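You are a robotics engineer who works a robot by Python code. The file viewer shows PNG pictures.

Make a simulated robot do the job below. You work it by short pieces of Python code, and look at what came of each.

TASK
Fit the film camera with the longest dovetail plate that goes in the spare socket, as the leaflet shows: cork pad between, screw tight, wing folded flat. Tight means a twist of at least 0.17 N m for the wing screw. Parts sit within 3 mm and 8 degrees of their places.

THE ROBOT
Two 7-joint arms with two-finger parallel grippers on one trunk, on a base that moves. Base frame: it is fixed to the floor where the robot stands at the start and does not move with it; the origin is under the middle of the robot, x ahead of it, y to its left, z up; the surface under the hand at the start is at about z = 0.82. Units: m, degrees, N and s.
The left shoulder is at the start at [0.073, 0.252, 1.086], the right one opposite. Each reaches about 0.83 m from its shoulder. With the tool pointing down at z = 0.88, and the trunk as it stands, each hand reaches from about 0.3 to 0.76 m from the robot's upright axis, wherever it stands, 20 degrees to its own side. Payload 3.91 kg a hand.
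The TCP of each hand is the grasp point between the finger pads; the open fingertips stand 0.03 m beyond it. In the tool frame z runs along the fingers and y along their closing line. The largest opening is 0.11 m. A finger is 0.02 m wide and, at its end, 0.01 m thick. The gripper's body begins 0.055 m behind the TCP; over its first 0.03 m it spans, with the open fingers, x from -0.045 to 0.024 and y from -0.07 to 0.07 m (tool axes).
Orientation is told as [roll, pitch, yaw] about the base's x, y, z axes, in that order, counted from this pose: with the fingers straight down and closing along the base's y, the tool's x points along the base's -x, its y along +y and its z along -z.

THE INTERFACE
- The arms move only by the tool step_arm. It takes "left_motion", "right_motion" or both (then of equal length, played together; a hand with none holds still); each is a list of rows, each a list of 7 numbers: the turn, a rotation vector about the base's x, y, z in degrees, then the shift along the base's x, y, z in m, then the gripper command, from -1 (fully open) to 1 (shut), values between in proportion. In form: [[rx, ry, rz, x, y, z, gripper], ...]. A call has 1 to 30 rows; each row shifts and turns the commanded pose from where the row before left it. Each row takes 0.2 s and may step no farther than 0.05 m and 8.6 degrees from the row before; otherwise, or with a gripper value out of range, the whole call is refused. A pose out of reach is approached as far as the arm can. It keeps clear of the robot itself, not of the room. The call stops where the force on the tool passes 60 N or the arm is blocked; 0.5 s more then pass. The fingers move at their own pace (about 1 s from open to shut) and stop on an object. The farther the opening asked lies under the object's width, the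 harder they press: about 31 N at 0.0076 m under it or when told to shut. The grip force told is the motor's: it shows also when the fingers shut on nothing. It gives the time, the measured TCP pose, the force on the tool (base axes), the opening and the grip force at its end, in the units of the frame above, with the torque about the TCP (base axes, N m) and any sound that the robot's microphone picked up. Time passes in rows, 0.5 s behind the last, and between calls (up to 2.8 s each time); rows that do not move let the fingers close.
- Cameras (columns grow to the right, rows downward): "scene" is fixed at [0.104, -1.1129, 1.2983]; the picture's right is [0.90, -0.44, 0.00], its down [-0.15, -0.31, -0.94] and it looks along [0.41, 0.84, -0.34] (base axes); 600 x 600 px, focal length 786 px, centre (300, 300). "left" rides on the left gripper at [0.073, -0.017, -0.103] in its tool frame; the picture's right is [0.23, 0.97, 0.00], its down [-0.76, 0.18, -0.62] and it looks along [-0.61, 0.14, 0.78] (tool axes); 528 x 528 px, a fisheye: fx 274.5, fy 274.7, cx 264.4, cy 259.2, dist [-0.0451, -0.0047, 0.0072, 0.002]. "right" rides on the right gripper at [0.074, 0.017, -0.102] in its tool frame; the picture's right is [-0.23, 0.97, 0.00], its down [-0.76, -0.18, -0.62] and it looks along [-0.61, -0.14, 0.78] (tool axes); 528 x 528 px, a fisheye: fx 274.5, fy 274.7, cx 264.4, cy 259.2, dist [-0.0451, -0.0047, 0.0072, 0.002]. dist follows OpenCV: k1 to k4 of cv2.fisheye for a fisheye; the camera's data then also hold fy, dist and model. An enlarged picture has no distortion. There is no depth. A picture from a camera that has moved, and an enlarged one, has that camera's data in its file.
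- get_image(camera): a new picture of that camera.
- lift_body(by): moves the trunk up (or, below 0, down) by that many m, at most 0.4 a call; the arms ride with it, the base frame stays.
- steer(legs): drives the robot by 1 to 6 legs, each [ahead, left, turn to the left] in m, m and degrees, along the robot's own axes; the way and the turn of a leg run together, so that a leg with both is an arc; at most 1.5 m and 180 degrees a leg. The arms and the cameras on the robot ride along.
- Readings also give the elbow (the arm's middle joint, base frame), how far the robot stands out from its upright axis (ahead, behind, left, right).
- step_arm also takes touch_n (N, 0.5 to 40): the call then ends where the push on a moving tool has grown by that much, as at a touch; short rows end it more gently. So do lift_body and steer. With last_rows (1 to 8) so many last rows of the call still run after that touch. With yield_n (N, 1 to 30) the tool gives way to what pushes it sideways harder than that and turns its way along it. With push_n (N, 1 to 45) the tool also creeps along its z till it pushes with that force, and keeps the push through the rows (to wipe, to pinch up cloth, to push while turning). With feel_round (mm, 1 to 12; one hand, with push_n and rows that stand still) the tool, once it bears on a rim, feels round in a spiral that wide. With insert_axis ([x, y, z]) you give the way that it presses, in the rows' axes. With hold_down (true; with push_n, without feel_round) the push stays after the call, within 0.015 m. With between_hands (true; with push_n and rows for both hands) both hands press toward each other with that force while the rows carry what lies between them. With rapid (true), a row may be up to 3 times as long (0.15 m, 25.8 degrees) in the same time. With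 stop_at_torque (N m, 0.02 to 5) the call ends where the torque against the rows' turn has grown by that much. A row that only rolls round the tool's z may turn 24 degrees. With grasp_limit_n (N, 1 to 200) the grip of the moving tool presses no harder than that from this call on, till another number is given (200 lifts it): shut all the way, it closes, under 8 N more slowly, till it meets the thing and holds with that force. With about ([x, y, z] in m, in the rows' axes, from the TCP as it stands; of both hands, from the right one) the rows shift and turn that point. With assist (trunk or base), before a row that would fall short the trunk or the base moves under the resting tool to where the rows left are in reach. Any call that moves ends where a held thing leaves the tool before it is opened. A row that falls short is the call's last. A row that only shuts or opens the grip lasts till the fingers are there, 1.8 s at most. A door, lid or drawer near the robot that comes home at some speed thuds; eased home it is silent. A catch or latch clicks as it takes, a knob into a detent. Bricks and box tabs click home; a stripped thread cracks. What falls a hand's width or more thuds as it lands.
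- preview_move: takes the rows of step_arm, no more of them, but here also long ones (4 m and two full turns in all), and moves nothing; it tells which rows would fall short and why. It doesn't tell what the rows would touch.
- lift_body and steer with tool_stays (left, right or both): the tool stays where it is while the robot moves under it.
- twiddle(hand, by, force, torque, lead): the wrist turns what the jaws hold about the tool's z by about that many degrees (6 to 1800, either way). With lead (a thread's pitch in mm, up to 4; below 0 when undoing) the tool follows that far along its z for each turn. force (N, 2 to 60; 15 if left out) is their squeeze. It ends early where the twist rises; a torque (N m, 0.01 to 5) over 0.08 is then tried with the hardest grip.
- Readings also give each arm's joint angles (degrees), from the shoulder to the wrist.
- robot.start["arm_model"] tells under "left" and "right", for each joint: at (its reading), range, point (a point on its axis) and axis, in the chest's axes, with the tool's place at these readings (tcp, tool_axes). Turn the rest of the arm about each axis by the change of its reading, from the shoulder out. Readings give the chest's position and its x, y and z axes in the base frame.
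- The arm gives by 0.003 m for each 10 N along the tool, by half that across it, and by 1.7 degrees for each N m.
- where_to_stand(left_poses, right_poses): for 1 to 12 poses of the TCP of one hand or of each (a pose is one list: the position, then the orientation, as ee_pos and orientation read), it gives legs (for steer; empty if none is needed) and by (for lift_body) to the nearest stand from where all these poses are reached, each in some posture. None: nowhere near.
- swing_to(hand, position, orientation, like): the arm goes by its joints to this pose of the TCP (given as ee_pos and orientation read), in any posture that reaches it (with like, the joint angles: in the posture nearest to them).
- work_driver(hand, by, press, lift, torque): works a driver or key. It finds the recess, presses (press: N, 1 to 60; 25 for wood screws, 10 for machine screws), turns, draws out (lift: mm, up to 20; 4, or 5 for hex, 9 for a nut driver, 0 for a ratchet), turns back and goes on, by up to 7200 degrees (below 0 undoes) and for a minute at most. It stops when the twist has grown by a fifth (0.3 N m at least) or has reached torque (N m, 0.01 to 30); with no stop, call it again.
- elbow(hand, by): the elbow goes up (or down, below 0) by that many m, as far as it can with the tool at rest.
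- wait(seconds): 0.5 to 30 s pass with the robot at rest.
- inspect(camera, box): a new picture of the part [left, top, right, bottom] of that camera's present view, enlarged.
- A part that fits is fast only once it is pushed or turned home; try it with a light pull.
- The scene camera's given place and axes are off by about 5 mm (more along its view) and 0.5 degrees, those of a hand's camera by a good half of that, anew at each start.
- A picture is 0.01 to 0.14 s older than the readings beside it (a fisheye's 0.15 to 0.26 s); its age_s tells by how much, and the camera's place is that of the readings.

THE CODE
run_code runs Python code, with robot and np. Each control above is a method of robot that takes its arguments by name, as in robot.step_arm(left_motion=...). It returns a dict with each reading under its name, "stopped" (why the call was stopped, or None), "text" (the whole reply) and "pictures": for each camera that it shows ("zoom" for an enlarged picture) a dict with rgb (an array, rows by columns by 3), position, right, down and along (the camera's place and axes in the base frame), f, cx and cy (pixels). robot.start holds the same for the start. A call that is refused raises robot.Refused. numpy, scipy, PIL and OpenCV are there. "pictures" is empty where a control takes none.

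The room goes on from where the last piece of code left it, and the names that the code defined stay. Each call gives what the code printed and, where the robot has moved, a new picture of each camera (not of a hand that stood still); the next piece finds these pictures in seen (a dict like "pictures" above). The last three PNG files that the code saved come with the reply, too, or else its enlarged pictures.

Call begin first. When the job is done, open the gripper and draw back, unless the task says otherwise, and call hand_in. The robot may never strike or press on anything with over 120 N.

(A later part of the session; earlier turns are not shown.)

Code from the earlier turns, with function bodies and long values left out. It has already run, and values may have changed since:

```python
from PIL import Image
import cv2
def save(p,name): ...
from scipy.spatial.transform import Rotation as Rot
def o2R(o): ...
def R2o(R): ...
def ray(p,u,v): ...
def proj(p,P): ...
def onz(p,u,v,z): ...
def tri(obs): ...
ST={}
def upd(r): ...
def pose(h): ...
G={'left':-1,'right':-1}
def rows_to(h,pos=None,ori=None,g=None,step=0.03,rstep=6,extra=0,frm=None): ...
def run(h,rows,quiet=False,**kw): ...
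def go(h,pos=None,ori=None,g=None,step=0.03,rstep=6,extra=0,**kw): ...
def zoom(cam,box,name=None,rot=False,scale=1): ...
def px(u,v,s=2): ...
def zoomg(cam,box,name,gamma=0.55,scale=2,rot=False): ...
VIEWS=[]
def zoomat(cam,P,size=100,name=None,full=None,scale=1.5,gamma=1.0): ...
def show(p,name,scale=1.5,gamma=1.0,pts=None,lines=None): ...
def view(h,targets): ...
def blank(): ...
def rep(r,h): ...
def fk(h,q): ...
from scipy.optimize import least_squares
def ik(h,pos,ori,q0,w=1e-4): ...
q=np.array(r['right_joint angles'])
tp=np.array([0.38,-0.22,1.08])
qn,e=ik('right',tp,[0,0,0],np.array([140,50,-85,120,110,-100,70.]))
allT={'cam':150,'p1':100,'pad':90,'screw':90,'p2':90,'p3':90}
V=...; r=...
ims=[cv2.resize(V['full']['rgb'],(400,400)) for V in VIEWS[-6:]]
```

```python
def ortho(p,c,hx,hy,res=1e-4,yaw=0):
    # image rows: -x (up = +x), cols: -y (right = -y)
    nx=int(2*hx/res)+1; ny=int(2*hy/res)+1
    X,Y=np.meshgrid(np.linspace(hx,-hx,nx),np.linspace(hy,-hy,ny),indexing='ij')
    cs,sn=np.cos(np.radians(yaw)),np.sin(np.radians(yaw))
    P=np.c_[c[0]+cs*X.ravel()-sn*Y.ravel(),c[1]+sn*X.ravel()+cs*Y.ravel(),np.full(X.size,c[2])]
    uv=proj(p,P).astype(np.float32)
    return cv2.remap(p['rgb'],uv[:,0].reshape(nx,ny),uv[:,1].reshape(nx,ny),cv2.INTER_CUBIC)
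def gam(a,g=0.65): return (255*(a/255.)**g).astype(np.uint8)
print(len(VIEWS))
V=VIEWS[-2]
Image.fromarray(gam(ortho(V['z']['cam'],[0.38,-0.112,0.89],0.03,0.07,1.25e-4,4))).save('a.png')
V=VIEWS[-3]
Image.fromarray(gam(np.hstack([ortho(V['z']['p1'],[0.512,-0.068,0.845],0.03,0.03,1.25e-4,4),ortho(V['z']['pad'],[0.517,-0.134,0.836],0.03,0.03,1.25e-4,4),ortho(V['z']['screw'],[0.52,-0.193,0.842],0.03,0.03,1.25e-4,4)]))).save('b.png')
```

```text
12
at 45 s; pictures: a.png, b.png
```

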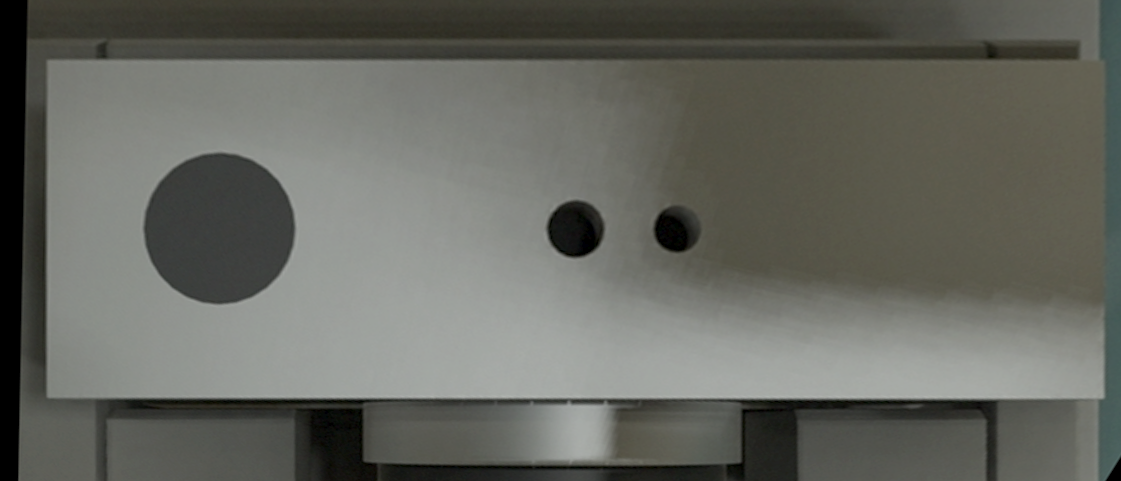

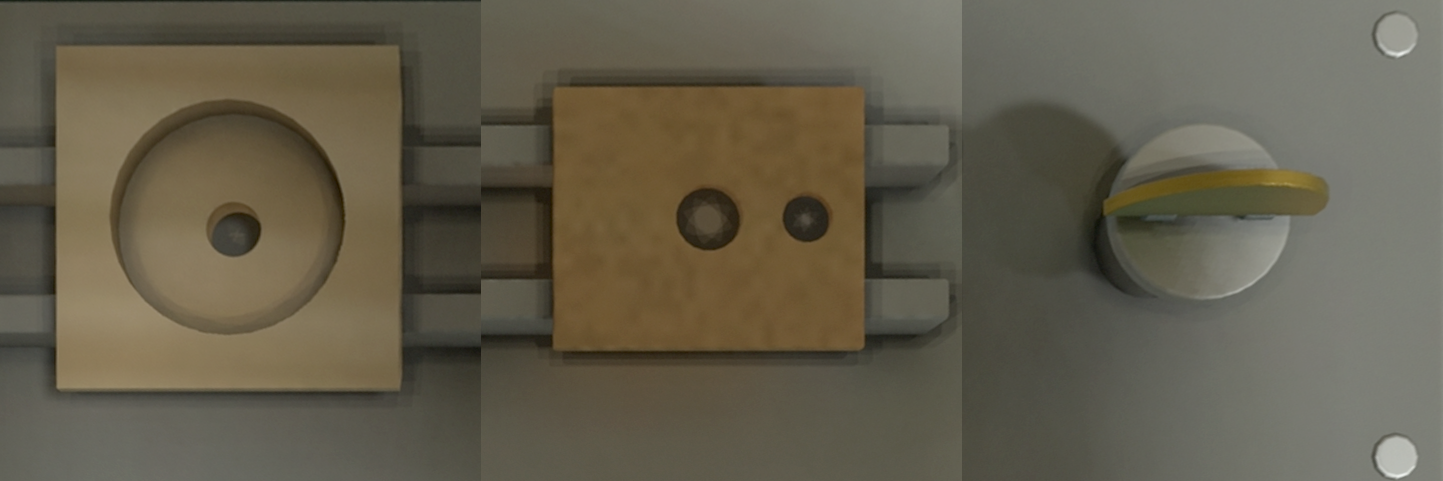

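```python
from scipy import ndimage as ndi
def Rz(a):
    a=np.radians(a); return np.array([[np.cos(a),-np.sin(a),0],[np.sin(a),np.cos(a),0],[0,0,1]])
def limg(p):
    if 'L' not in p:
        a=np.sqrt(p['rgb'].astype(np.float32)/255.)
        p['L']=cv2.GaussianBlur(a,(0,0),0.8)
    return p['L']
def samp(p,P):
    uv=proj(p,P.reshape(-1,3)); L=limg(p); H=L.shape[0]
    ok=(uv[:,0]>2)&(uv[:,1]>2)&(uv[:,0]<L.shape[1]-3)&(uv[:,1]<H-3)
    out=np.stack([ndi.map_coordinates(L[:,:,c],[uv[:,1],uv[:,0]],order=1,mode='nearest') for c in range(3)],-1)
    return out.reshape(P.shape[:-1]+(3,)),ok.reshape(P.shape[:-1])
def outline(shape):
    # returns local points, normals, ids
    pts=[];nr=[];ids=[]
    for j,s in enumerate(shape):
        if s[0]=='rect':
            _,wx,wy=s[:3]
            for k,(n,h,l) in enumerate([((1,0),wx/2,wy),((0,1),wy/2,wx),((-1,0),wx/2,wy),((0,-1),wy/2,wx)]):
                n=np.array(n,float); t=np.array([-n[1],n[0]])
                for a in np.linspace(-0.45,0.45,20):
                    pts.append(n*h+t*a*l); nr.append(n); ids.append((j,k,a))
        else:
            _,cx,cy,rr=s[:4]; N=32 if rr>0.006 else 16
            for a in np.linspace(0,2*np.pi,N,endpoint=False):
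                n=np.array([np.cos(a),np.sin(a)]); pts.append(np.array([cx,cy])+rr*n); nr.append(n); ids.append((j,-1,a))
    return np.c_[np.array(pts),np.zeros(len(pts))],np.c_[np.array(nr),np.zeros(len(nr))],ids
def coarse(p,c,yaw,shape,srch=0.006,scales=(0.96,0.98,1,1.02,1.04,1.06)):
    pts,nr,_=outline(shape); res=2e-4
    hx=np.abs(pts[:,0]).max()*1.07+srch+0.002; hy=np.abs(pts[:,1]).max()*1.07+srch+0.002
    xs=np.arange(-hx,hx,res); ys=np.arange(-hy,hy,res)
    X,Y=np.meshgrid(xs,ys,indexing='ij'); P=np.stack([X,Y,0*X],-1)@Rz(yaw).T+c
    I,ok=samp(p,P); I=cv2.GaussianBlur(I.astype(np.float32),(0,0),1.0)
    gx=np.gradient(I,axis=0)*ok[...,None]; gy=np.gradient(I,axis=1)*ok[...,None]
    n=int(srch/res); best=(-1,)
    for s in scales:
        sc=np.zeros((2*n+1,2*n+1))
        for q,m in zip(pts*s,nr):
            i=int(round((q[0]+hx)/res)); j=int(round((q[1]+hy)/res))
            g=np.linalg.norm(gx[i-n:i+n+1,j-n:j+n+1]*m[0]+gy[i-n:i+n+1,j-n:j+n+1]*m[1],axis=-1)
            sc+=g/(g+0.02)
        i,j=np.unravel_index(sc.argmax(),sc.shape)
        if sc.max()>best[0]: best=(sc.max(),s,(i-n)*res,(j-n)*res)
    return best[0]/len(pts),best[1],np.array(c)+Rz(yaw)@np.array([best[2],best[3],0])
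def edges(p,P,N,rng=0.0006,thr=0.004):
    s=np.linspace(-rng-2e-4,rng+2e-4,41); ds=s[1]-s[0]
    Q=P[:,None,:]+s[None,:,None]*N[:,None,:]
    I,ok=samp(p,Q); g=np.linalg.norm(np.gradient(I,axis=1),axis=-1)/ds*1e-4
    g=ndi.gaussian_filter1d(g,1.5,axis=1)
    k=g.argmax(1); good=ok.all(1)&(k>2)&(k<38)&(g.max(1)>thr)
    k=np.clip(k,1,39); ii=np.arange(len(k)); a,b,c_=g[ii,k-1],g[ii,k],g[ii,k+1]
    off=s[k]+ds*0.5*(a-c_)/np.minimum(a-2*b+c_,-1e-9)
    return proj(p,P+off[:,None]*N),good,off
SH={'cam':[('rect',0.0415,0.130),('c',0,0,0.0035),('c',0,-0.0125,0.0028),('c',0,0.0438,0.0092)],
    'p1':[('rect',0.0423,0.0423),('c',0,0,0.0144)],'p2':[('rect',0.0423,0.0352),('c',0,0,0.0144)],'p3':[('rect',0.0423,0.0503),('c',0,0,0.0144)],
    'pad':[('rect',0.0323,0.0382),('c',0,0,0.0039),('c',0,-0.0122,0.0029)]}
OB={'cam':[0.381,-0.113,0.891,4],'p1':[0.513,-0.068,0.845,4],'p2':[0.509,-0.008,0.845,4],'p3':[0.504,0.057,0.845,4],'pad':[0.518,-0.132,0.837,4]}
DET=[]
for vi,V in enumerate(VIEWS):
    for k,p in V['z'].items():
        if k not in SH: continue
        sc,s,c=coarse(p,np.array(OB[k][:3]),OB[k][3],SH[k])
        print(vi,V['hand'],k,round(sc,2),s,(c-OB[k][:3])[:2]*1000)
        if sc>0.38: DET.append((vi,k,s,c))
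```

```text
0 left p1 0.8 1 [-0.812   0.1437]
0 left p2 0.82 1 [-0.826   0.3432]
0 left p3 0.78 1 [-0.4269  0.3711]
0 left pad 0.71 1 [-1.5263 -1.1092]
1 left cam 0.73 1 [ 0.9752 -5.345 ]
2 left cam 0.83 1 [ 0.1395 -1.9951]
2 left p1 0.79 1 [0.7562 0.6543]
2 left p2 0.79 1 [0.5567 0.6404]
2 left p3 0.75 1 [0.9418 0.8678]
3 right cam 0.82 1 [-1.8793  1.0715]
3 right p1 0.69 1.02 [-0.2693  0.9836]
3 right pad 0.69 1 [-0.7422 -0.8539]
3 right p2 0.46 1.02 [-0.5106  1.5682]
4 right cam 0.73 1 [0.6725 1.8514]
4 right p1 0.63 1.02 [2.7513 0.7939]
4 right pad 0.66 1.02 [ 2.0788 -1.0576]
4 right p2 0.61 1.02 [2.51   1.3784]
4 right p3 0.34 1.02 [3.0387 2.4179]
5 right cam 0.77 1 [-1.4203  3.1085]
5 right p1 0.63 1.02 [1.3268 1.0952]
5 right pad 0.69 1.02 [ 0.6543 -0.7562]
5 right p2 0.64 1.02 [1.271  1.8933]
5 right p3 0.59 1 [2.0412 2.3481]
6 right cam 0.66 1.02 [-1.7314  4.6906]
6 right p1 0.68 1.02 [1.6142 2.7192]
6 right pad 0.71 1 [0.7562 0.6543]
6 right p2 0.67 1.02 [1.5584 3.5173]
6 right p3 0.64 1.02 [2.2867 4.5706]
7 right cam 0.54 1.02 [1.5166 4.1158]
7 right p1 0.7 1 [3.2522 2.2323]
7 right pad 0.7 1 [2.5797 0.3809]
7 right p2 0.38 1.02 [3.3959 3.0443]
7 right p3 0.67 1.02 [3.9247 4.0837]
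8 right cam 0.45 1.02 [-6.4039  5.5668]
8 right p1 0.67 1.02 [1.9156 4.1437]
8 right pad 0.77 1.02 [1.2989 1.4942]
8 right p2 0.67 1.02 [1.6184 5.5264]
8 right p3 0.23 0.96 [ 3.954  -4.9362]
9 right cam 0.14 0.96 [ 0.3669 -2.3802]
9 right p1 0.8 1.02 [1.684  1.7217]
9 right pad 0.76 1.02 [ 1.211  -0.1158]
9 right p2 0.74 1.02 [1.4147 2.7053]
9 right p3 0.69 1.02 [1.758  3.5312]
10 right cam 0.75 1.02 [ 0.4548 -0.7701]
10 right p1 0.72 1.02 [ 2.0091 -0.06  ]
10 right pad 0.71 1 [ 1.3505 -2.1109]
10 right p2 0.41 1 [1.9672 0.5385]
10 right p3 0.46 1.02 [2.3104 1.3645]
11 right cam 0.74 1 [-4.0321  0.3195]
11 right p1 0.73 1.02 [-0.2832  1.1831]
11 right pad 0.73 1 [-0.7562 -0.6543]
11 right p2 0.68 1.02 [-0.3251  1.7817]
11 right p3 0.63 1 [0.0181 2.6076]
at 45 s; pictures: none, as the robot has not moved
```

```python
def rays(p,uv):
    assert p.get('model')!='fisheye'
    d=np.c_[(uv[:,0]-p['cx'])/p['f'],(uv[:,1]-p['cy'])/p['f'],np.ones(len(uv))]
    return d
def camR(p):
    R=np.c_[p['right'],p['down'],p['along']]; U,_,Vt=np.linalg.svd(R); return U@Vt
def corr(p,mount,dv=None):
    R=camR(p); o=np.array(p['position'])+R@mount[:3]*1e-3; R=R@Rot.from_rotvec(np.radians(mount[3:])).as_matrix()
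    if dv is not None:
        o=o+dv[:3]*1e-3; R=Rot.from_rotvec(np.radians(dv[3:])).as_matrix()@R
    return o,R
def cp(p,mount,dv=None):
    o,R=corr(p,mount,dv); q=dict(p); q.update(position=o,right=R[:,0],down=R[:,1],along=R[:,2]); return q
def sdist(Q,shape,ids):
    out=np.zeros(len(Q)); j=ids[:,0].astype(int); k=ids[:,1].astype(int)
    for jj,s in enumerate(shape):
        m=j==jj
        if s[0]=='rect':
            nn=np.array([(1,0),(0,1),(-1,0),(0,-1)],float)[k[m]]; h=np.where(k[m]%2==0,s[1]/2,s[2]/2)
            out[m]=(Q[m,:2]*nn).sum(1)-h
        else: out[m]=np.hypot(Q[m,0]-s[1],Q[m,1]-s[2])-s[3]
    return out
keys=list(SH)
def pack_shape(sh): return [x*1000 for s in sh for x in (s[1:3] if s[0]=='rect' else s[1:4])]
def unpack_shape(sh,v):
    out=[];i=0
    for s in sh:
        n=2 if s[0]=='rect' else 3; out.append((s[0],)+tuple(np.array(v[i:i+n])/1000)); i+=n
    return out
def unpack(x):
    i=0; ob={};sh={}
    for k in keys:
        ob[k]=np.r_[x[i:i+3]/1000,x[i+3]]; i+=4
        n=len(pack_shape(SH[k])); sh[k]=unpack_shape(SH[k],x[i:i+n]); i+=n
    M={'left':x[i:i+6],'right':x[i+6:i+12]}; i+=12
    return ob,sh,M,x[i:].reshape(-1,6)
x0=np.concatenate([np.r_[np.array(OB[k][:3])*1000,OB[k][3],pack_shape(SH[k])] for k in keys]+[np.zeros(12+6*len(VIEWS))])
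OBS=[]
for vi,k,s,c in DET:
    if (vi,k)==(8,'cam'): continue
    p=VIEWS[vi]['z'][k]; pts,nr,ids=outline(SH[k]); R=Rz(OB[k][3])
    uv,good,off=edges(p,(pts*s)@R.T+c,nr@R.T,0.0007)
    OBS.append((vi,k,rays(p,uv[good]),np.array(ids)[good]))
SIGP,SIGR=0.8,0.12
def resid(x):
    ob,sh,M,DV=unpack(x); out=[]
    for vi,k,d,ids in OBS:
        V=VIEWS[vi]; o,R=corr(V['z'][k],M[V['hand']],DV[vi]); D=d@R.T
        Q=o+D*((ob[k][2]-o[2])/D[:,2])[:,None]; Q=(Q-ob[k][:3])@Rz(ob[k][3])
        e=sdist(Q,sh[k],ids)/1e-4
        out.append(np.sign(e)*np.sqrt(np.log1p(e**2))*0.5)
    out.append((DV/np.array([SIGP]*3+[SIGR]*3)).ravel())
    for h in M: out.append(M[h]/np.array([2.5]*3+[0.3]*3))
    return np.concatenate(out)
def resid_lin(x):
    ob,sh,M,DV=unpack(x); out=[]
    for vi,k,d,ids in OBS:
        V=VIEWS[vi]; o,R=corr(V['z'][k],M[V['hand']],DV[vi]); D=d@R.T
        Q=o+D*((ob[k][2]-o[2])/D[:,2])[:,None]; Q=(Q-ob[k][:3])@Rz(ob[k][3])
        out.append(sdist(Q,sh[k],ids)/1e-4*0.2)
    out.append((DV/np.array([SIGP]*3+[SIGR]*3)).ravel())
    for h in M: out.append(M[h]/np.array([2.5]*3+[0.3]*3))
    return np.concatenate(out)
import time; t0=time.time()
s=least_squares(resid_lin,x0,max_nfev=6); x=s.x
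for it in range(2):
    ob,sh,M,DV=unpack(x); O2=[]
    for vi,k,d,ids in OBS:
        V=VIEWS[vi]; p=cp(V['z'][k],M[V['hand']],DV[vi]); pts,nr,ids=outline(sh[k]); R=Rz(ob[k][3])
        uv,good,off=edges(p,pts@R.T+ob[k][:3],nr@R.T,0.0003)
        O2.append((vi,k,rays(p,uv[good]),np.array(ids)[good]))
    OBS=O2; s=least_squares(resid,x,max_nfev=10); x=s.x
ob,sh,M,DV=unpack(x); print(time.time()-t0, np.median(np.abs(resid_lin(x)))/2,'mm')
for k in keys: print(k,ob[k],np.round(pack_shape(sh[k]),2))
print(M); print(DV.round(2))
```

```text
67.76404333114624 0.04432208690114542 mm
cam [ 0.3809 -0.111   0.8999  4.0773] [ 39.9  124.44  -0.01   0.01   3.24  -0.02 -11.95   2.65   0.01  41.9    8.83]
p1 [ 0.5125 -0.0667  0.8485  4.0711] [41.85 41.85 -0.01 -0.   14.36]
p2 [ 0.5082 -0.0072  0.8485  4.0392] [41.85 34.88 -0.   -0.02 14.36]
p3 [0.5036 0.0572 0.8486 4.0656] [41.83 49.72  0.   -0.01 14.36]
pad [ 0.5169 -0.1313  0.8404  4.0564] [ 31.96  37.75   0.11  -0.02   3.97   0.11 -11.97   2.99]
{'left': array([ 0.1176,  2.1429, -0.033 ,  0.1712,  0.0213, -0.1427]), 'right': array([ 1.0404,  0.0945,  1.55  ,  0.1559,  0.099 , -0.1174])}
[[-0.46  0.15 -0.28  0.03 -0.02  0.05]
 [ 0.6  -0.13  0.54 -0.04 -0.05  0.02]
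 [ 0.02  0.04 -0.12 -0.    0.09 -0.06]
 [ 1.04 -0.3  -0.13 -0.02 -0.1  -0.  ]
 [-0.39 -0.01 -0.06  0.08  0.05  0.01]
 [ 0.47 -0.29 -0.25  0.14 -0.07  0.11]
 [ 0.36  0.45  0.33 -0.15 -0.09  0.07]
 [-0.31  0.    0.51 -0.02 -0.07  0.  ]
 [-0.48 -0.08 -0.5  -0.05  0.09  0.01]
 [-1.12 -0.74  0.32 -0.01  0.15 -0.12]
 [ 0.09  0.73 -0.02 -0.01 -0.05 -0.06]
 [ 0.2   0.19 -0.33 -0.06  0.01  0.01]]
at 45 s; pictures: none, as the robot has not moved
```

```python
XB=x.copy()
ims=[]
for vi in (1,2):
    p=cp(VIEWS[vi]['z']['sock'],M['left'],DV[vi]); print(p['position'])
    ims.append(gam(ortho(p,[0.316,0.0565,0.842],0.037,0.035,1e-4,4.06),0.5))
Image.fromarray(np.hstack(ims)).save('a.png')
for im in ims:
    pr=im[380:480].astype(float).mean((0,2)); g=np.gradient(ndi.gaussian_filter1d(pr,1))
    pk=[(i,round(g[i],1)) for i in range(1,len(g)-1) if abs(g[i])>0.8 and abs(g[i])>=abs(g[i-1]) and abs(g[i])>abs(g[i+1])]
    print([(i,float(v)) for i,v in pk])
```

```text
[0.2966 0.0612 1.0614]
[ 0.3565 -0.0172  1.0908]
[(15, -2.0), (30, -1.2), (36, -1.2), (45, -1.4), (57, -1.4), (62, 2.3), (66, -2.7), (71, 3.7), (77, 2.6), (137, 2.6), (145, -5.0), (153, 1.3), (156, -0.9), (159, 0.8), (430, -0.9), (439, -0.8), (446, -1.0), (449, -1.1), (453, -0.9), (460, -1.2), (468, -1.3), (472, -1.2), (497, 1.6), (503, 3.1), (517, 1.3), (562, -12.6), (574, -1.1), (578, 11.7), (587, -2.2), (596, 6.5), (603, 5.4), (659, -1.1), (666, -3.2), (670, -4.2), (675, 11.7), (698, 1.1)]
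[(6, -0.9), (40, -0.8), (63, -6.4), (71, 3.0), (132, 1.1), (151, -3.9), (165, -1.3), (173, 5.6), (289, 0.8), (524, 1.0), (578, -3.6), (591, 3.5), (656, 2.8), (664, -6.1), (673, 4.1), (684, -1.4), (692, -2.7), (698, 7.5)]
at 45 s; pictures: a.png
```

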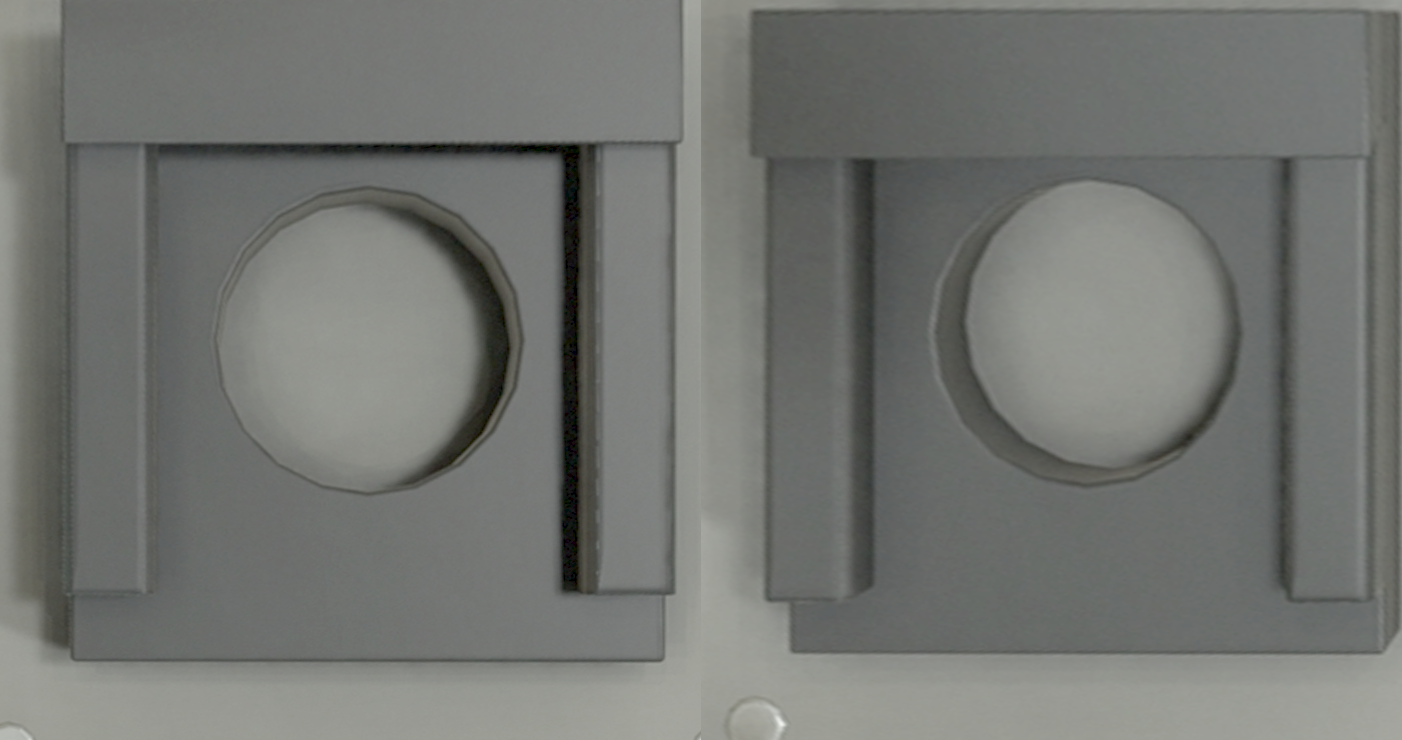

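```python
def gw(w): return float(np.clip(1-2*w/0.11,-1,1))
MT=M
def fit_static(pics,h='right',dv0=None,objs=None,verbose=True,masks=None):
    # pics: list of (key,pic); returns dv
    dv=np.zeros(6) if dv0 is None else dv0.copy()
    for it,rng in enumerate((None,0.0005,0.0003)):
        O=[]
        for k,p in pics:
            q=cp(p,MT[h],dv); pts,nr,ids=outline(sh[k]); R=Rz(ob[k][3]); c=ob[k][:3]
            if rng is None:
                sc,s_,c=coarse(q,c,ob[k][3],sh[k],0.003,(1,))
                if verbose: print(' coarse',k,round(sc,2),((c-ob[k][:3])*1000).round(1))
            uv,good,off=edges(q,pts@R.T+c,nr@R.T,rng or 0.0005)
            O.append((k,p,rays(p,uv[good]),np.array(ids)[good]))
        def f(dv,rob):
            out=[]
            for k,p,d,ids in O:
                o,R=corr(p,MT[h],dv); D=d@R.T
                Q=o+D*((ob[k][2]-o[2])/D[:,2])[:,None]; Q=(Q-ob[k][:3])@Rz(ob[k][3])
                e=sdist(Q,sh[k],ids)/1e-4
                out.append(np.sign(e)*np.sqrt(np.log1p(e**2))*0.5 if rob else e*0.2)
            out.append(dv/np.array([0.7]*3+[0.1]*3)); return np.concatenate(out)
        if it==0: dv=least_squares(f,dv,args=(False,)).x
        dv=least_squares(f,dv,args=(True,)).x
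    if verbose: print(' dv',dv.round(2),'n',[len(o[2]) for o in O],'med',round(np.median(np.abs(f(dv,False)))/2,3))
    return dv
def true_tcp(p,dv,h='right'):
    pos,R=pose(h); o,_=corr(p,MT[h]); Rd=Rot.from_rotvec(np.radians(dv[3:])).as_matrix()
    return o+dv[:3]*1e-3+Rd@(pos-o),Rd@R
def loc(ks,h='right',sizes={},verbose=True):
    global LAST
    upd(robot.wait(seconds=0.5))
    full=robot.get_image(camera=h)['pictures'][h]
    pics=[(k,zoomat(h,ob[k][:3],sizes.get(k,170 if k=='cam' else 110),full=full)) for k in ks]
    dv=fit_static(pics,h,verbose=verbose); P,R=true_tcp(full,dv,h)
    LAST={'full':full,'pics':dict(pics),'dv':dv,'P':P,'R':R}
    print('TCP',P.round(5),R2o(R).round(2),'read',ST[h+'_ee_pos'],ST[h+'_orientation'])
    return P,R
YAW=4.06
r=go('right',[0.49,-0.135,0.97],[0,0,90+YAW],g=gw(0.014))
r=go('right',[0.5169,-0.1313,0.89],[0,0,90+YAW],step=0.02)
P,R=loc(['pad','p1'])
show(LAST['pics']['pad'],'a.png',1.5,0.7)
```

```text
t 50.4 stop None pos [0.4867, -0.1333, 0.9708] ori [0.1, 0.0, 94.3] F [0.2, -0.6, 0.4] T [-0.02, 0.0, -0.03] open 0.0141 gf 0.0
   >> right joints allow a turn about the tool's z of: [190.0, -150.0]
t 51.7 stop None pos [0.519, -0.1323, 0.8872] ori [0.2, 0.1, 94.2] F [0.3, 0.5, -0.1] T [0.01, 0.0, 0.01] open 0.0141 gf 0.0
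   >> right joints allow a turn about the tool's z of: [200.0, -140.0]
 coarse pad 0.59 [ 1.2 -0.1  0. ]
 coarse p1 0.25 [1.2 0.3 0. ]
 dv [-0.92  0.66 -0.6  -0.03  0.05  0.02] n [87, 38] med 0.094
TCP [ 0.5178 -0.1316  0.8871] [ 0.15  0.02 94.12] read [0.5188, -0.1322, 0.8877] [0.1, 0.0, 94.1]
at 52 s; pictures: scene, right, a.png
```

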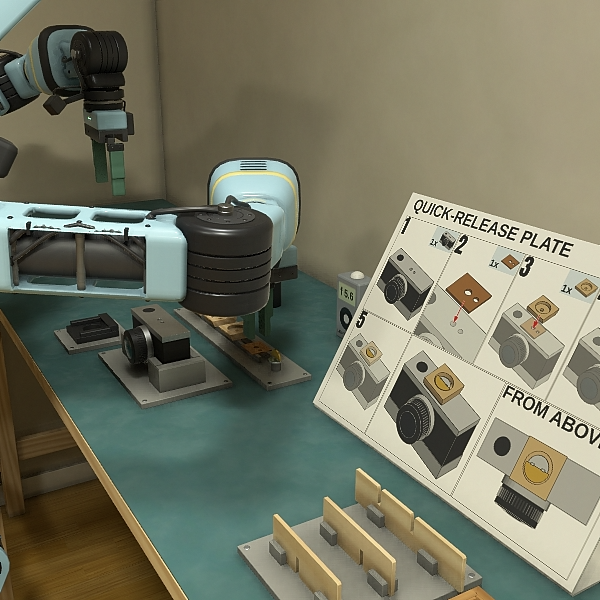

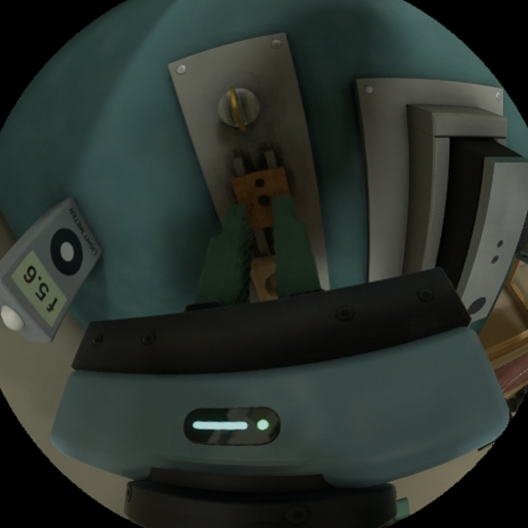

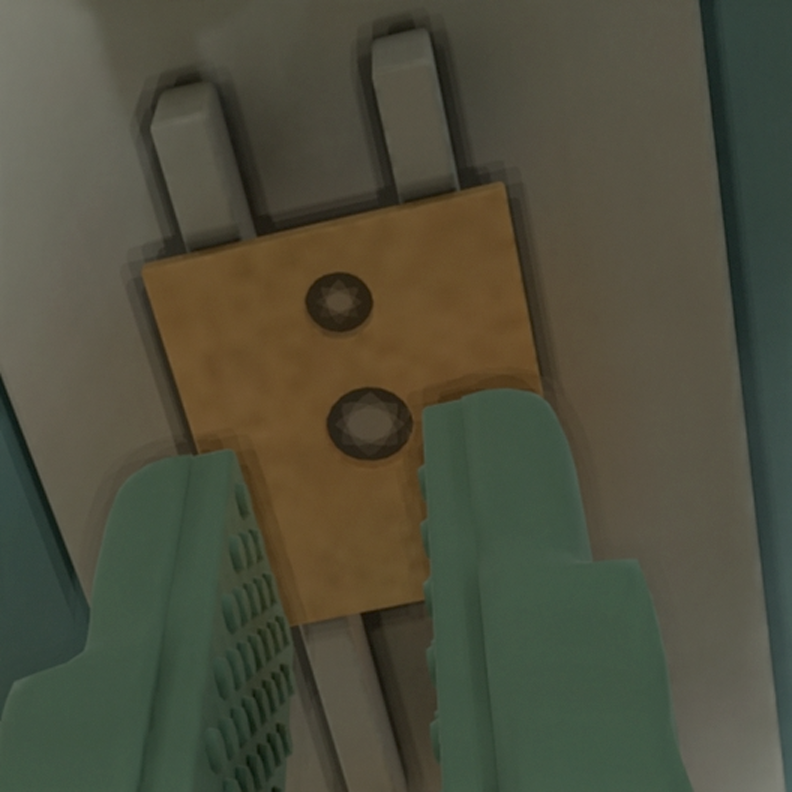

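```python
def mv(h,d,n=1,rv=(0,0,0),g=None,extra=0,**kw):
    if g is None: g=G[h]
    rows=[list(np.array(rv)/n)+list(np.array(d)/n)+[g] for _ in range(n)]+[[0]*6+[g]]*extra
    return run(h,rows,**kw)
def rep(r,h):
    print('t',r.get('time'),'stop',r.get('stopped'),'pos',r[h+'_ee_pos'],'ori',r[h+'_orientation'],'F',r[h+'_force'],'T',r[h+'_ft_torque'],'open',r[h+'_opening'],'gf',r[h+'_grasp_force'])
    std=('time','left_','right_','trunk travel','robot x','stands out','chest ','right joints allow','left joints allow')
    for l in r['text'].split('\n'):
        if l.strip() and not l.startswith(std): print('   >>',l)
r=mv('right',[-0.0009,0.0003,-0.012],4)
r=mv('right',[0,0,-0.009],30,touch_n=2.0)
r=upd(robot.wait(seconds=1)); rep(r,'right')
P,R=loc(['pad'])
show(LAST['pics']['pad'],'a.png',1.5,0.7)
```

```text
t 53.5 stop None pos [0.5174, -0.1336, 0.8773] ori [0.1, 0.0, 94.1] F [-0.4, -0.6, 0.7] T [-0.01, 0.02, 0.0] open 0.0141 gf 0.1
t 59.4 stop stopped in row 27 (right hand): the force on the tool changed by as much as was asked; the commanded pose now lies on the row's line, as far along as the tool got pos [0.5169, -0.1321, 0.8693] ori [0.1, 0.0, 94.1] F [-0.6, -0.1, -0.5] T [-0.01, 0.01, 0.01] open 0.0141 gf 0.1
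   >> stopped in row 27 (right hand): the force on the tool changed by as much as was asked; the commanded pose now lies on the row's line, as far along as the tool got
t 60.4 stop None pos [0.5187, -0.1324, 0.8698] ori [0.1, 0.0, 94.1] F [0.7, -0.6, -0.1] T [0.0, -0.01, -0.01] open 0.0141 gf 0.1
 coarse pad 0.48 [ 0.1 -0.8  0. ]
 dv [ 0.02  0.81  0.42  0.04  0.01 -0.03] n [75] med 0.097
TCP [ 0.5187 -0.1315  0.8703] [ 0.11 -0.04 94.07] read [0.5187, -0.1324, 0.8698] [0.1, 0.0, 94.1]
at 61 s; pictures: scene, right, a.png
```

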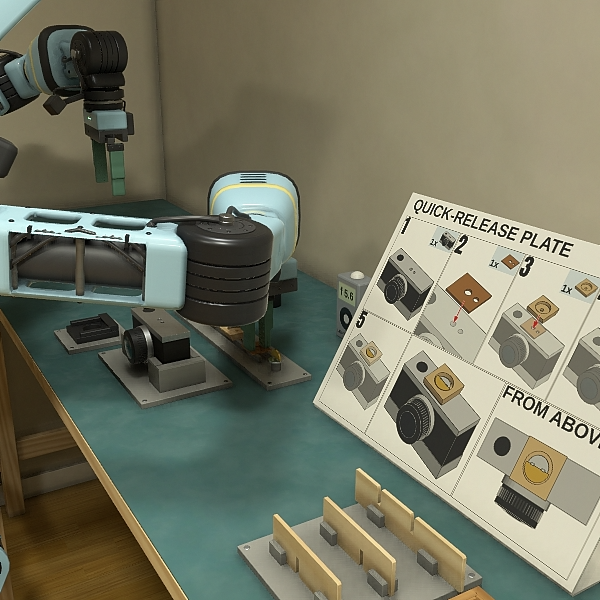

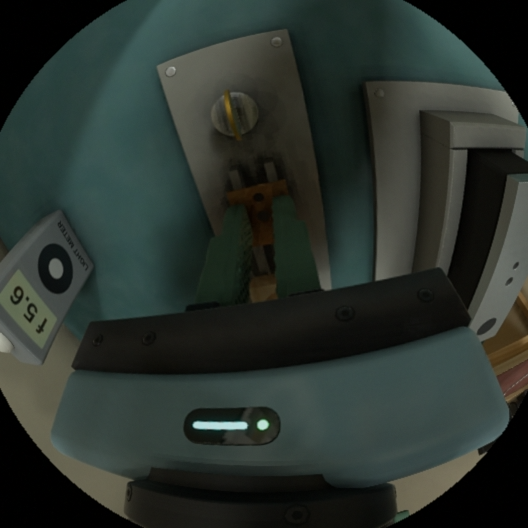

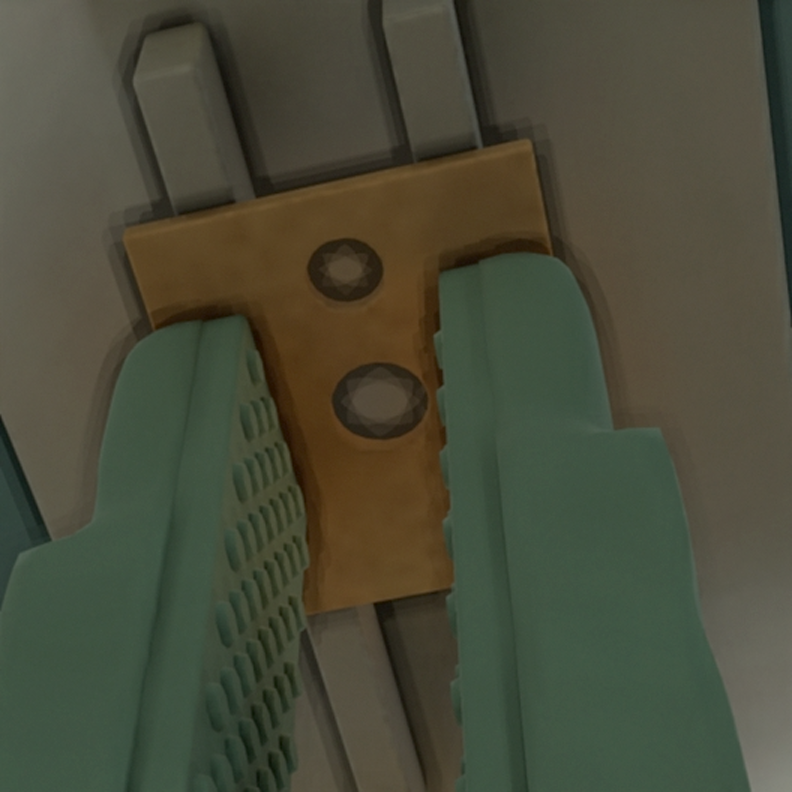

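```python
for i in range(3):
    r=mv('right',[0,0,-0.0005],1,extra=5)
    if r['right_force'][2]>2.5: break
P,R=loc(['pad']); blank()
```

```text
t 62.2 stop None pos [0.5187, -0.1323, 0.8698] ori [0.1, 0.0, 94.1] F [0.1, 0.2, 0.3] T [-0.02, -0.02, 0.01] open 0.0141 gf 0.0
t 63.5 stop None pos [0.5187, -0.1324, 0.8698] ori [0.1, 0.0, 94.1] F [1.1, 0.0, 2.7] T [0.0, -0.02, -0.01] open 0.014 gf 0.1
 coarse pad 0.48 [-0.1 -1.   0. ]
 dv [ 0.33  1.45 -0.88  0.01 -0.   -0.03] n [69] med 0.086
TCP [ 0.5191 -0.131   0.8689] [ 0.1  -0.01 94.07] read [0.5187, -0.1324, 0.8698] [0.1, 0.0, 94.1]
at 64 s; pictures: scene, a.png
```

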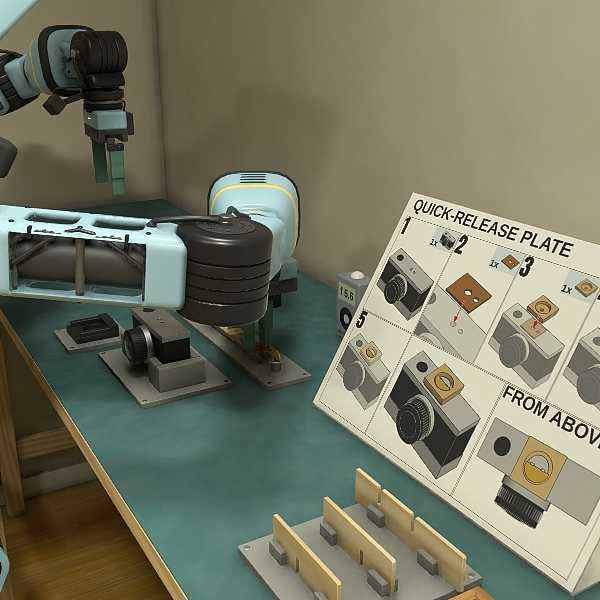

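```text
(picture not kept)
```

```python
r=mv('right',[0,0,0.003],2)
r=mv('right',[-0.0018,0,0],2,g=gw(0.044),extra=4)
P,R=loc(['pad','p1'])
p=cp(LAST['pics']['pad'],MT['right'],LAST['dv'])
im=ortho(p,ob['pad'][:3],0.024,0.03,0.5e-4,YAW); Image.fromarray(gam(im,0.6)).save('a.png'); print(p['position'])
zoomat('scene',ob['pad'][:3],70,'b.png',scale=1.5,gamma=0.7);
```

```text
t 64.7 stop None pos [0.5185, -0.1331, 0.8715] ori [0.1, 0.1, 94.1] F [0.1, 0.5, 0.3] T [0.0, 0.01, -0.04] open 0.0141 gf 0.1
t 66.2 stop None pos [0.5171, -0.1321, 0.8727] ori [0.1, 0.1, 94.1] F [0.1, 0.1, -0.1] T [0.01, -0.02, -0.01] open 0.0439 gf 0.1
 coarse pad 0.7 [ 1.1 -1.7  0. ]
 coarse p1 0.26 [ 0.9 -1.5  0. ]
 dv [-0.98  1.05  0.69  0.01  0.04 -0.  ] n [84, 50] med 0.055
TCP [ 0.5161 -0.131   0.8734] [ 0.14  0.08 94.1 ] read [0.5171, -0.1321, 0.8727] [0.1, 0.1, 94.1]
[ 0.5042 -0.2052  0.976 ]
at 67 s; pictures: scene, right, a.png, b.png
```

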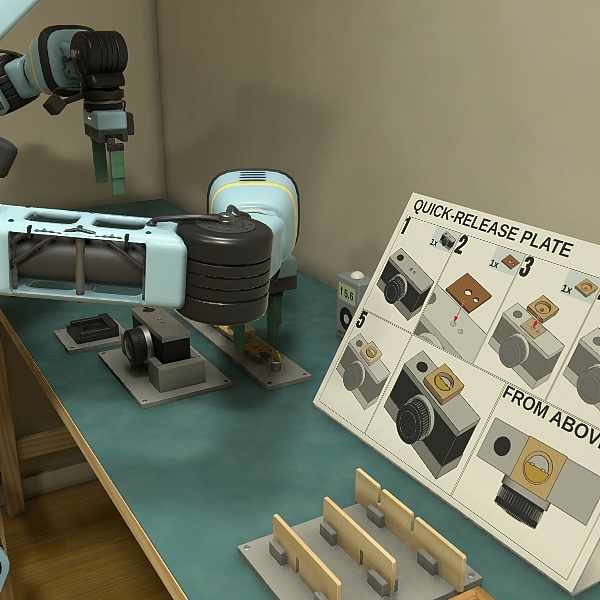

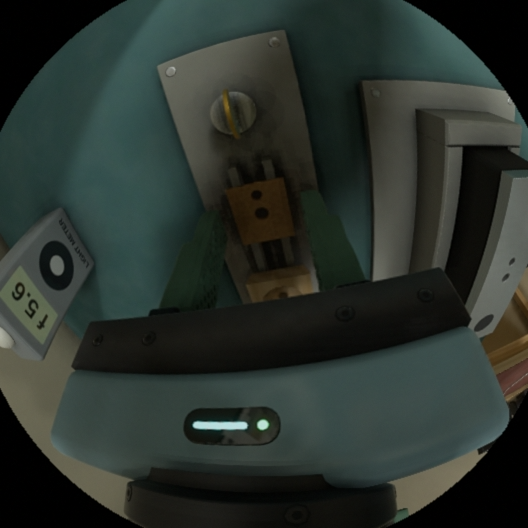

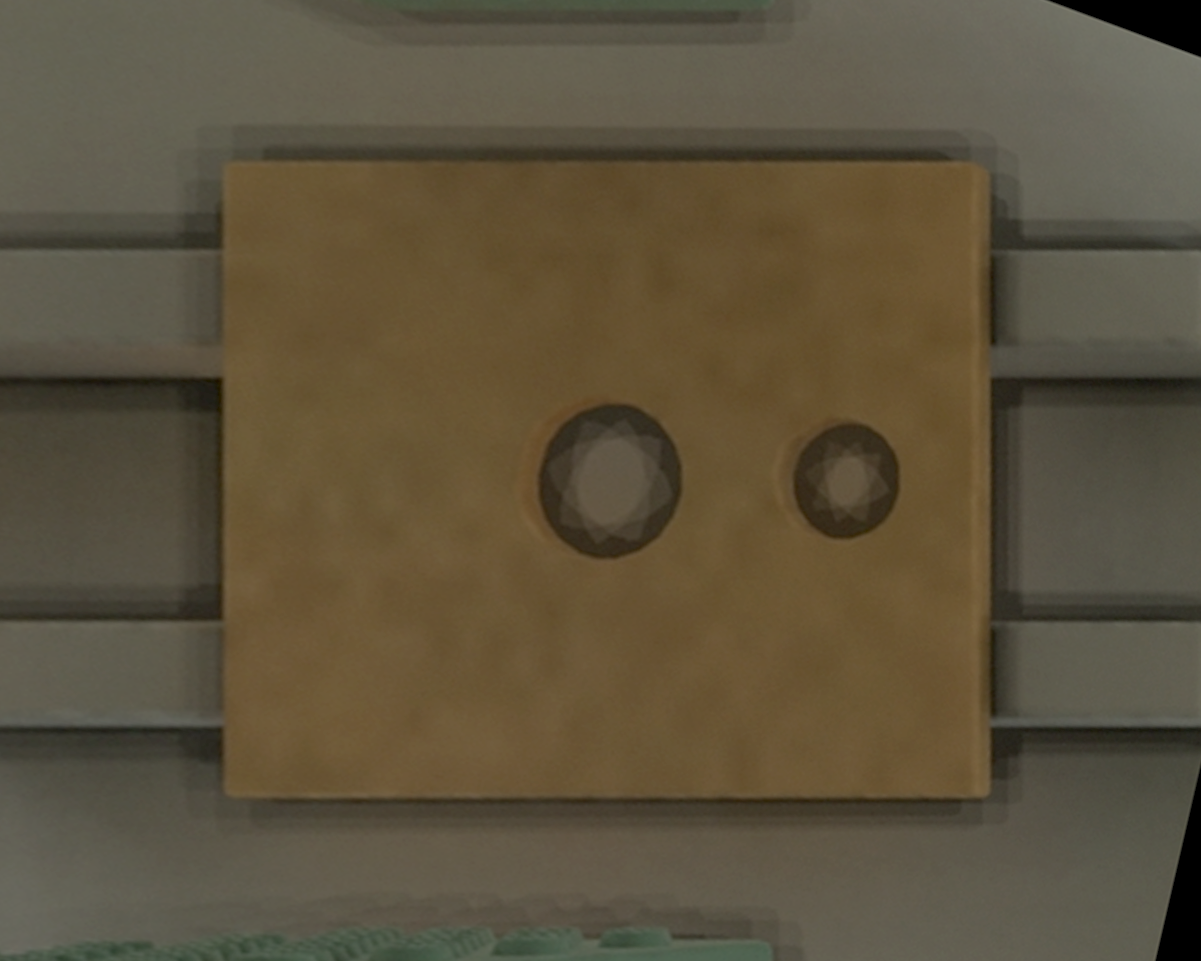

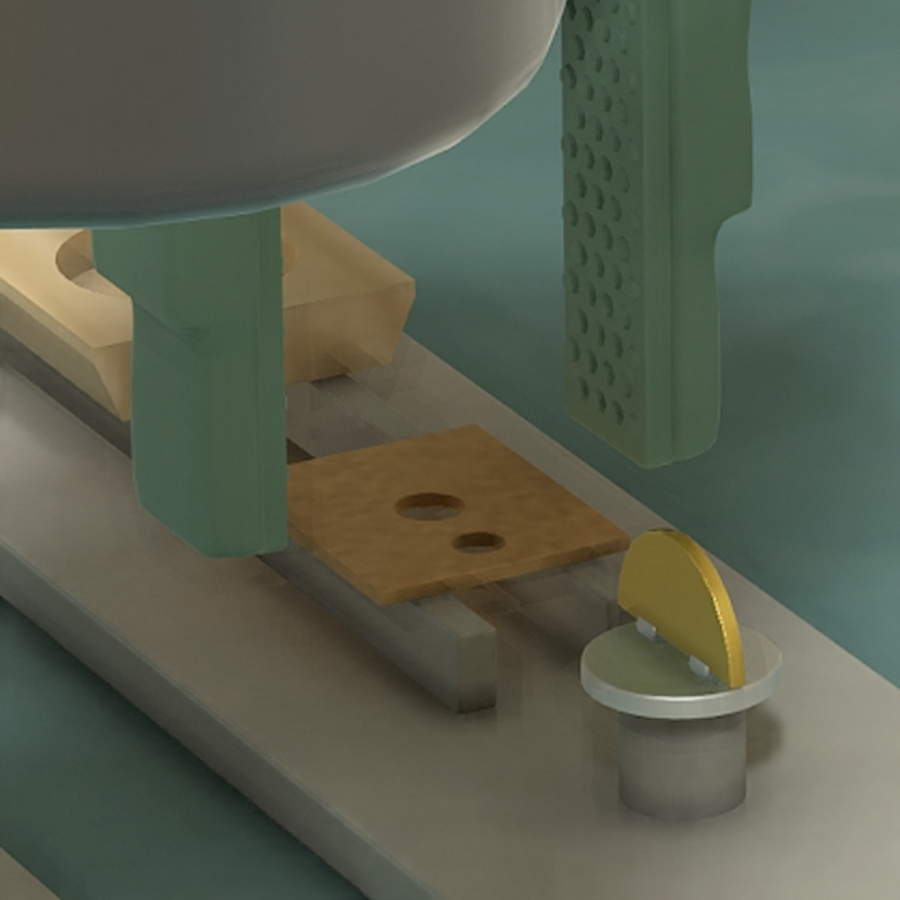

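```python
r=mv('right',[0,0,-0.0049],5,extra=2)
zoomat('scene',ob['pad'][:3],70,'b.png',scale=1.2,gamma=0.7)
r=mv('right',[0,0,0],1,g=1,extra=8,grasp_limit_n=6)
P,R=loc(['pad'])
show(LAST['pics']['pad'],'a.png',1.5,0.7)
zoomat('scene',ob['pad'][:3],70,'c.png',scale=1.2,gamma=0.7);
```

```text
t 68.2 stop None pos [0.5157, -0.1317, 0.868] ori [0.1, 0.1, 94.1] F [0.1, 0.0, -0.1] T [0.03, -0.01, 0.02] open 0.0439 gf 0.0
t 71.2 stop None pos [0.5157, -0.1317, 0.8681] ori [0.1, 0.0, 94.1] F [0.1, -0.4, 0.2] T [0.01, 0.03, 0.04] open 0.0316 gf 7.7
 coarse pad 0.67 [-0.6 -0.2  0. ]
 dv [ 0.78  1.04 -0.86 -0.05 -0.04  0.  ] n [94] med 0.077
TCP [ 0.5165 -0.1307  0.8672] [ 0.06  0.15 94.1 ] read [0.5157, -0.1317, 0.8681] [0.1, 0.1, 94.1]
at 72 s; pictures: scene, right, b.png, a.png, c.png
```

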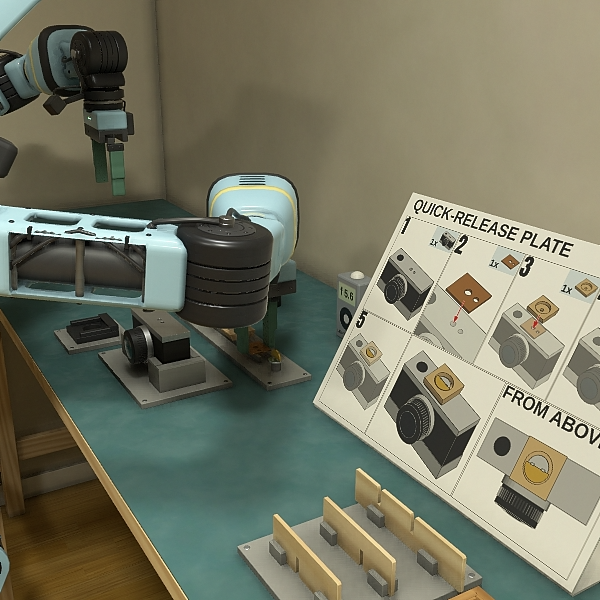

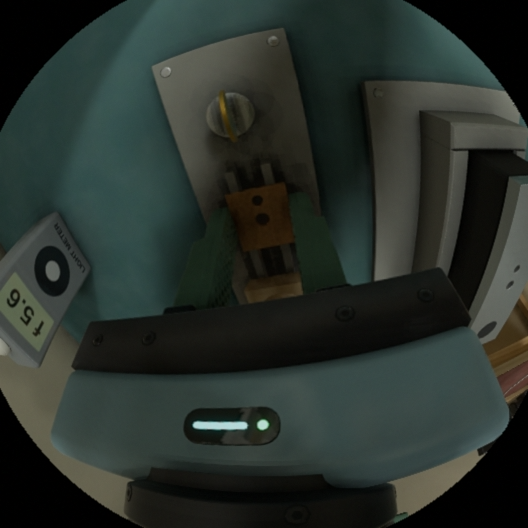

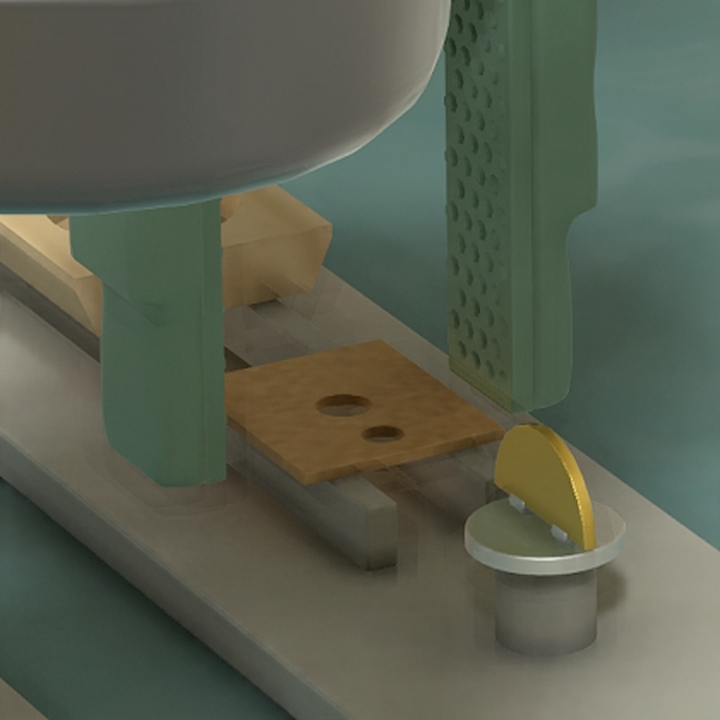

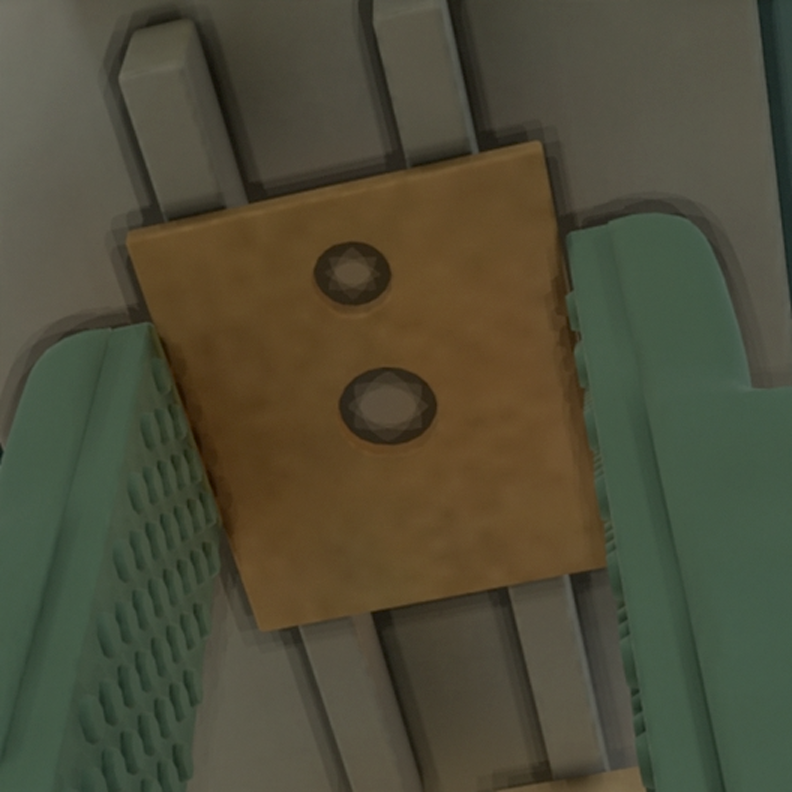

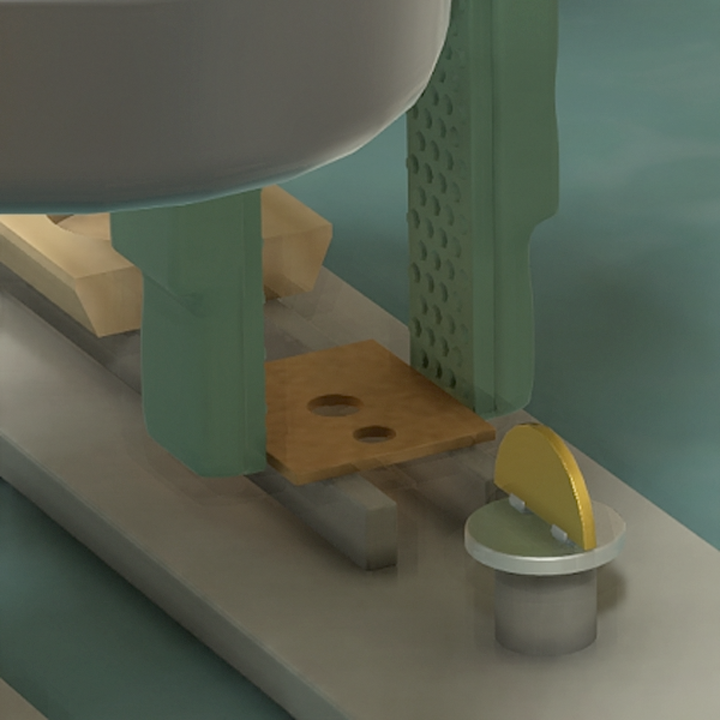

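```python
r=mv('right',[0,0,0.012],6)
r=mv('right',[0,0,0.07],5)
r=go('right',[ob['cam'][0],ob['cam'][1],0.948],[0,0,90+YAW],step=0.015)
full=robot.get_image(camera='right')['pictures']['right']
P,R=pose('right')
p=zoomat('right',P+[0,0,-0.035],150,'a.png',full=full,gamma=0.7)
rows=rows_to('left',[0.40,0.09,0.98],[-50,0,0])
print(robot.preview_move(left_motion=rows)['text'])
```

```text
t 73.2 stop None pos [0.5161, -0.1323, 0.8781] ori [0.1, 0.1, 94.1] F [-1.0, -0.1, 0.0] T [0.0, -0.01, 0.01] open 0.0316 gf 7.5
t 74.6 stop None pos [0.5157, -0.133, 0.9507] ori [0.1, 0.1, 94.2] F [-0.1, -0.7, -1.0] T [0.01, -0.01, 0.05] open 0.0316 gf 7.1
t 77.1 stop None pos [0.3781, -0.1113, 0.9467] ori [0.1, 0.0, 94.0] F [-0.4, -0.6, 1.5] T [0.04, 0.0, 0.0] open 0.0316 gf 8.0
every row is in reach
at 77 s; pictures: scene, right, a.png
```

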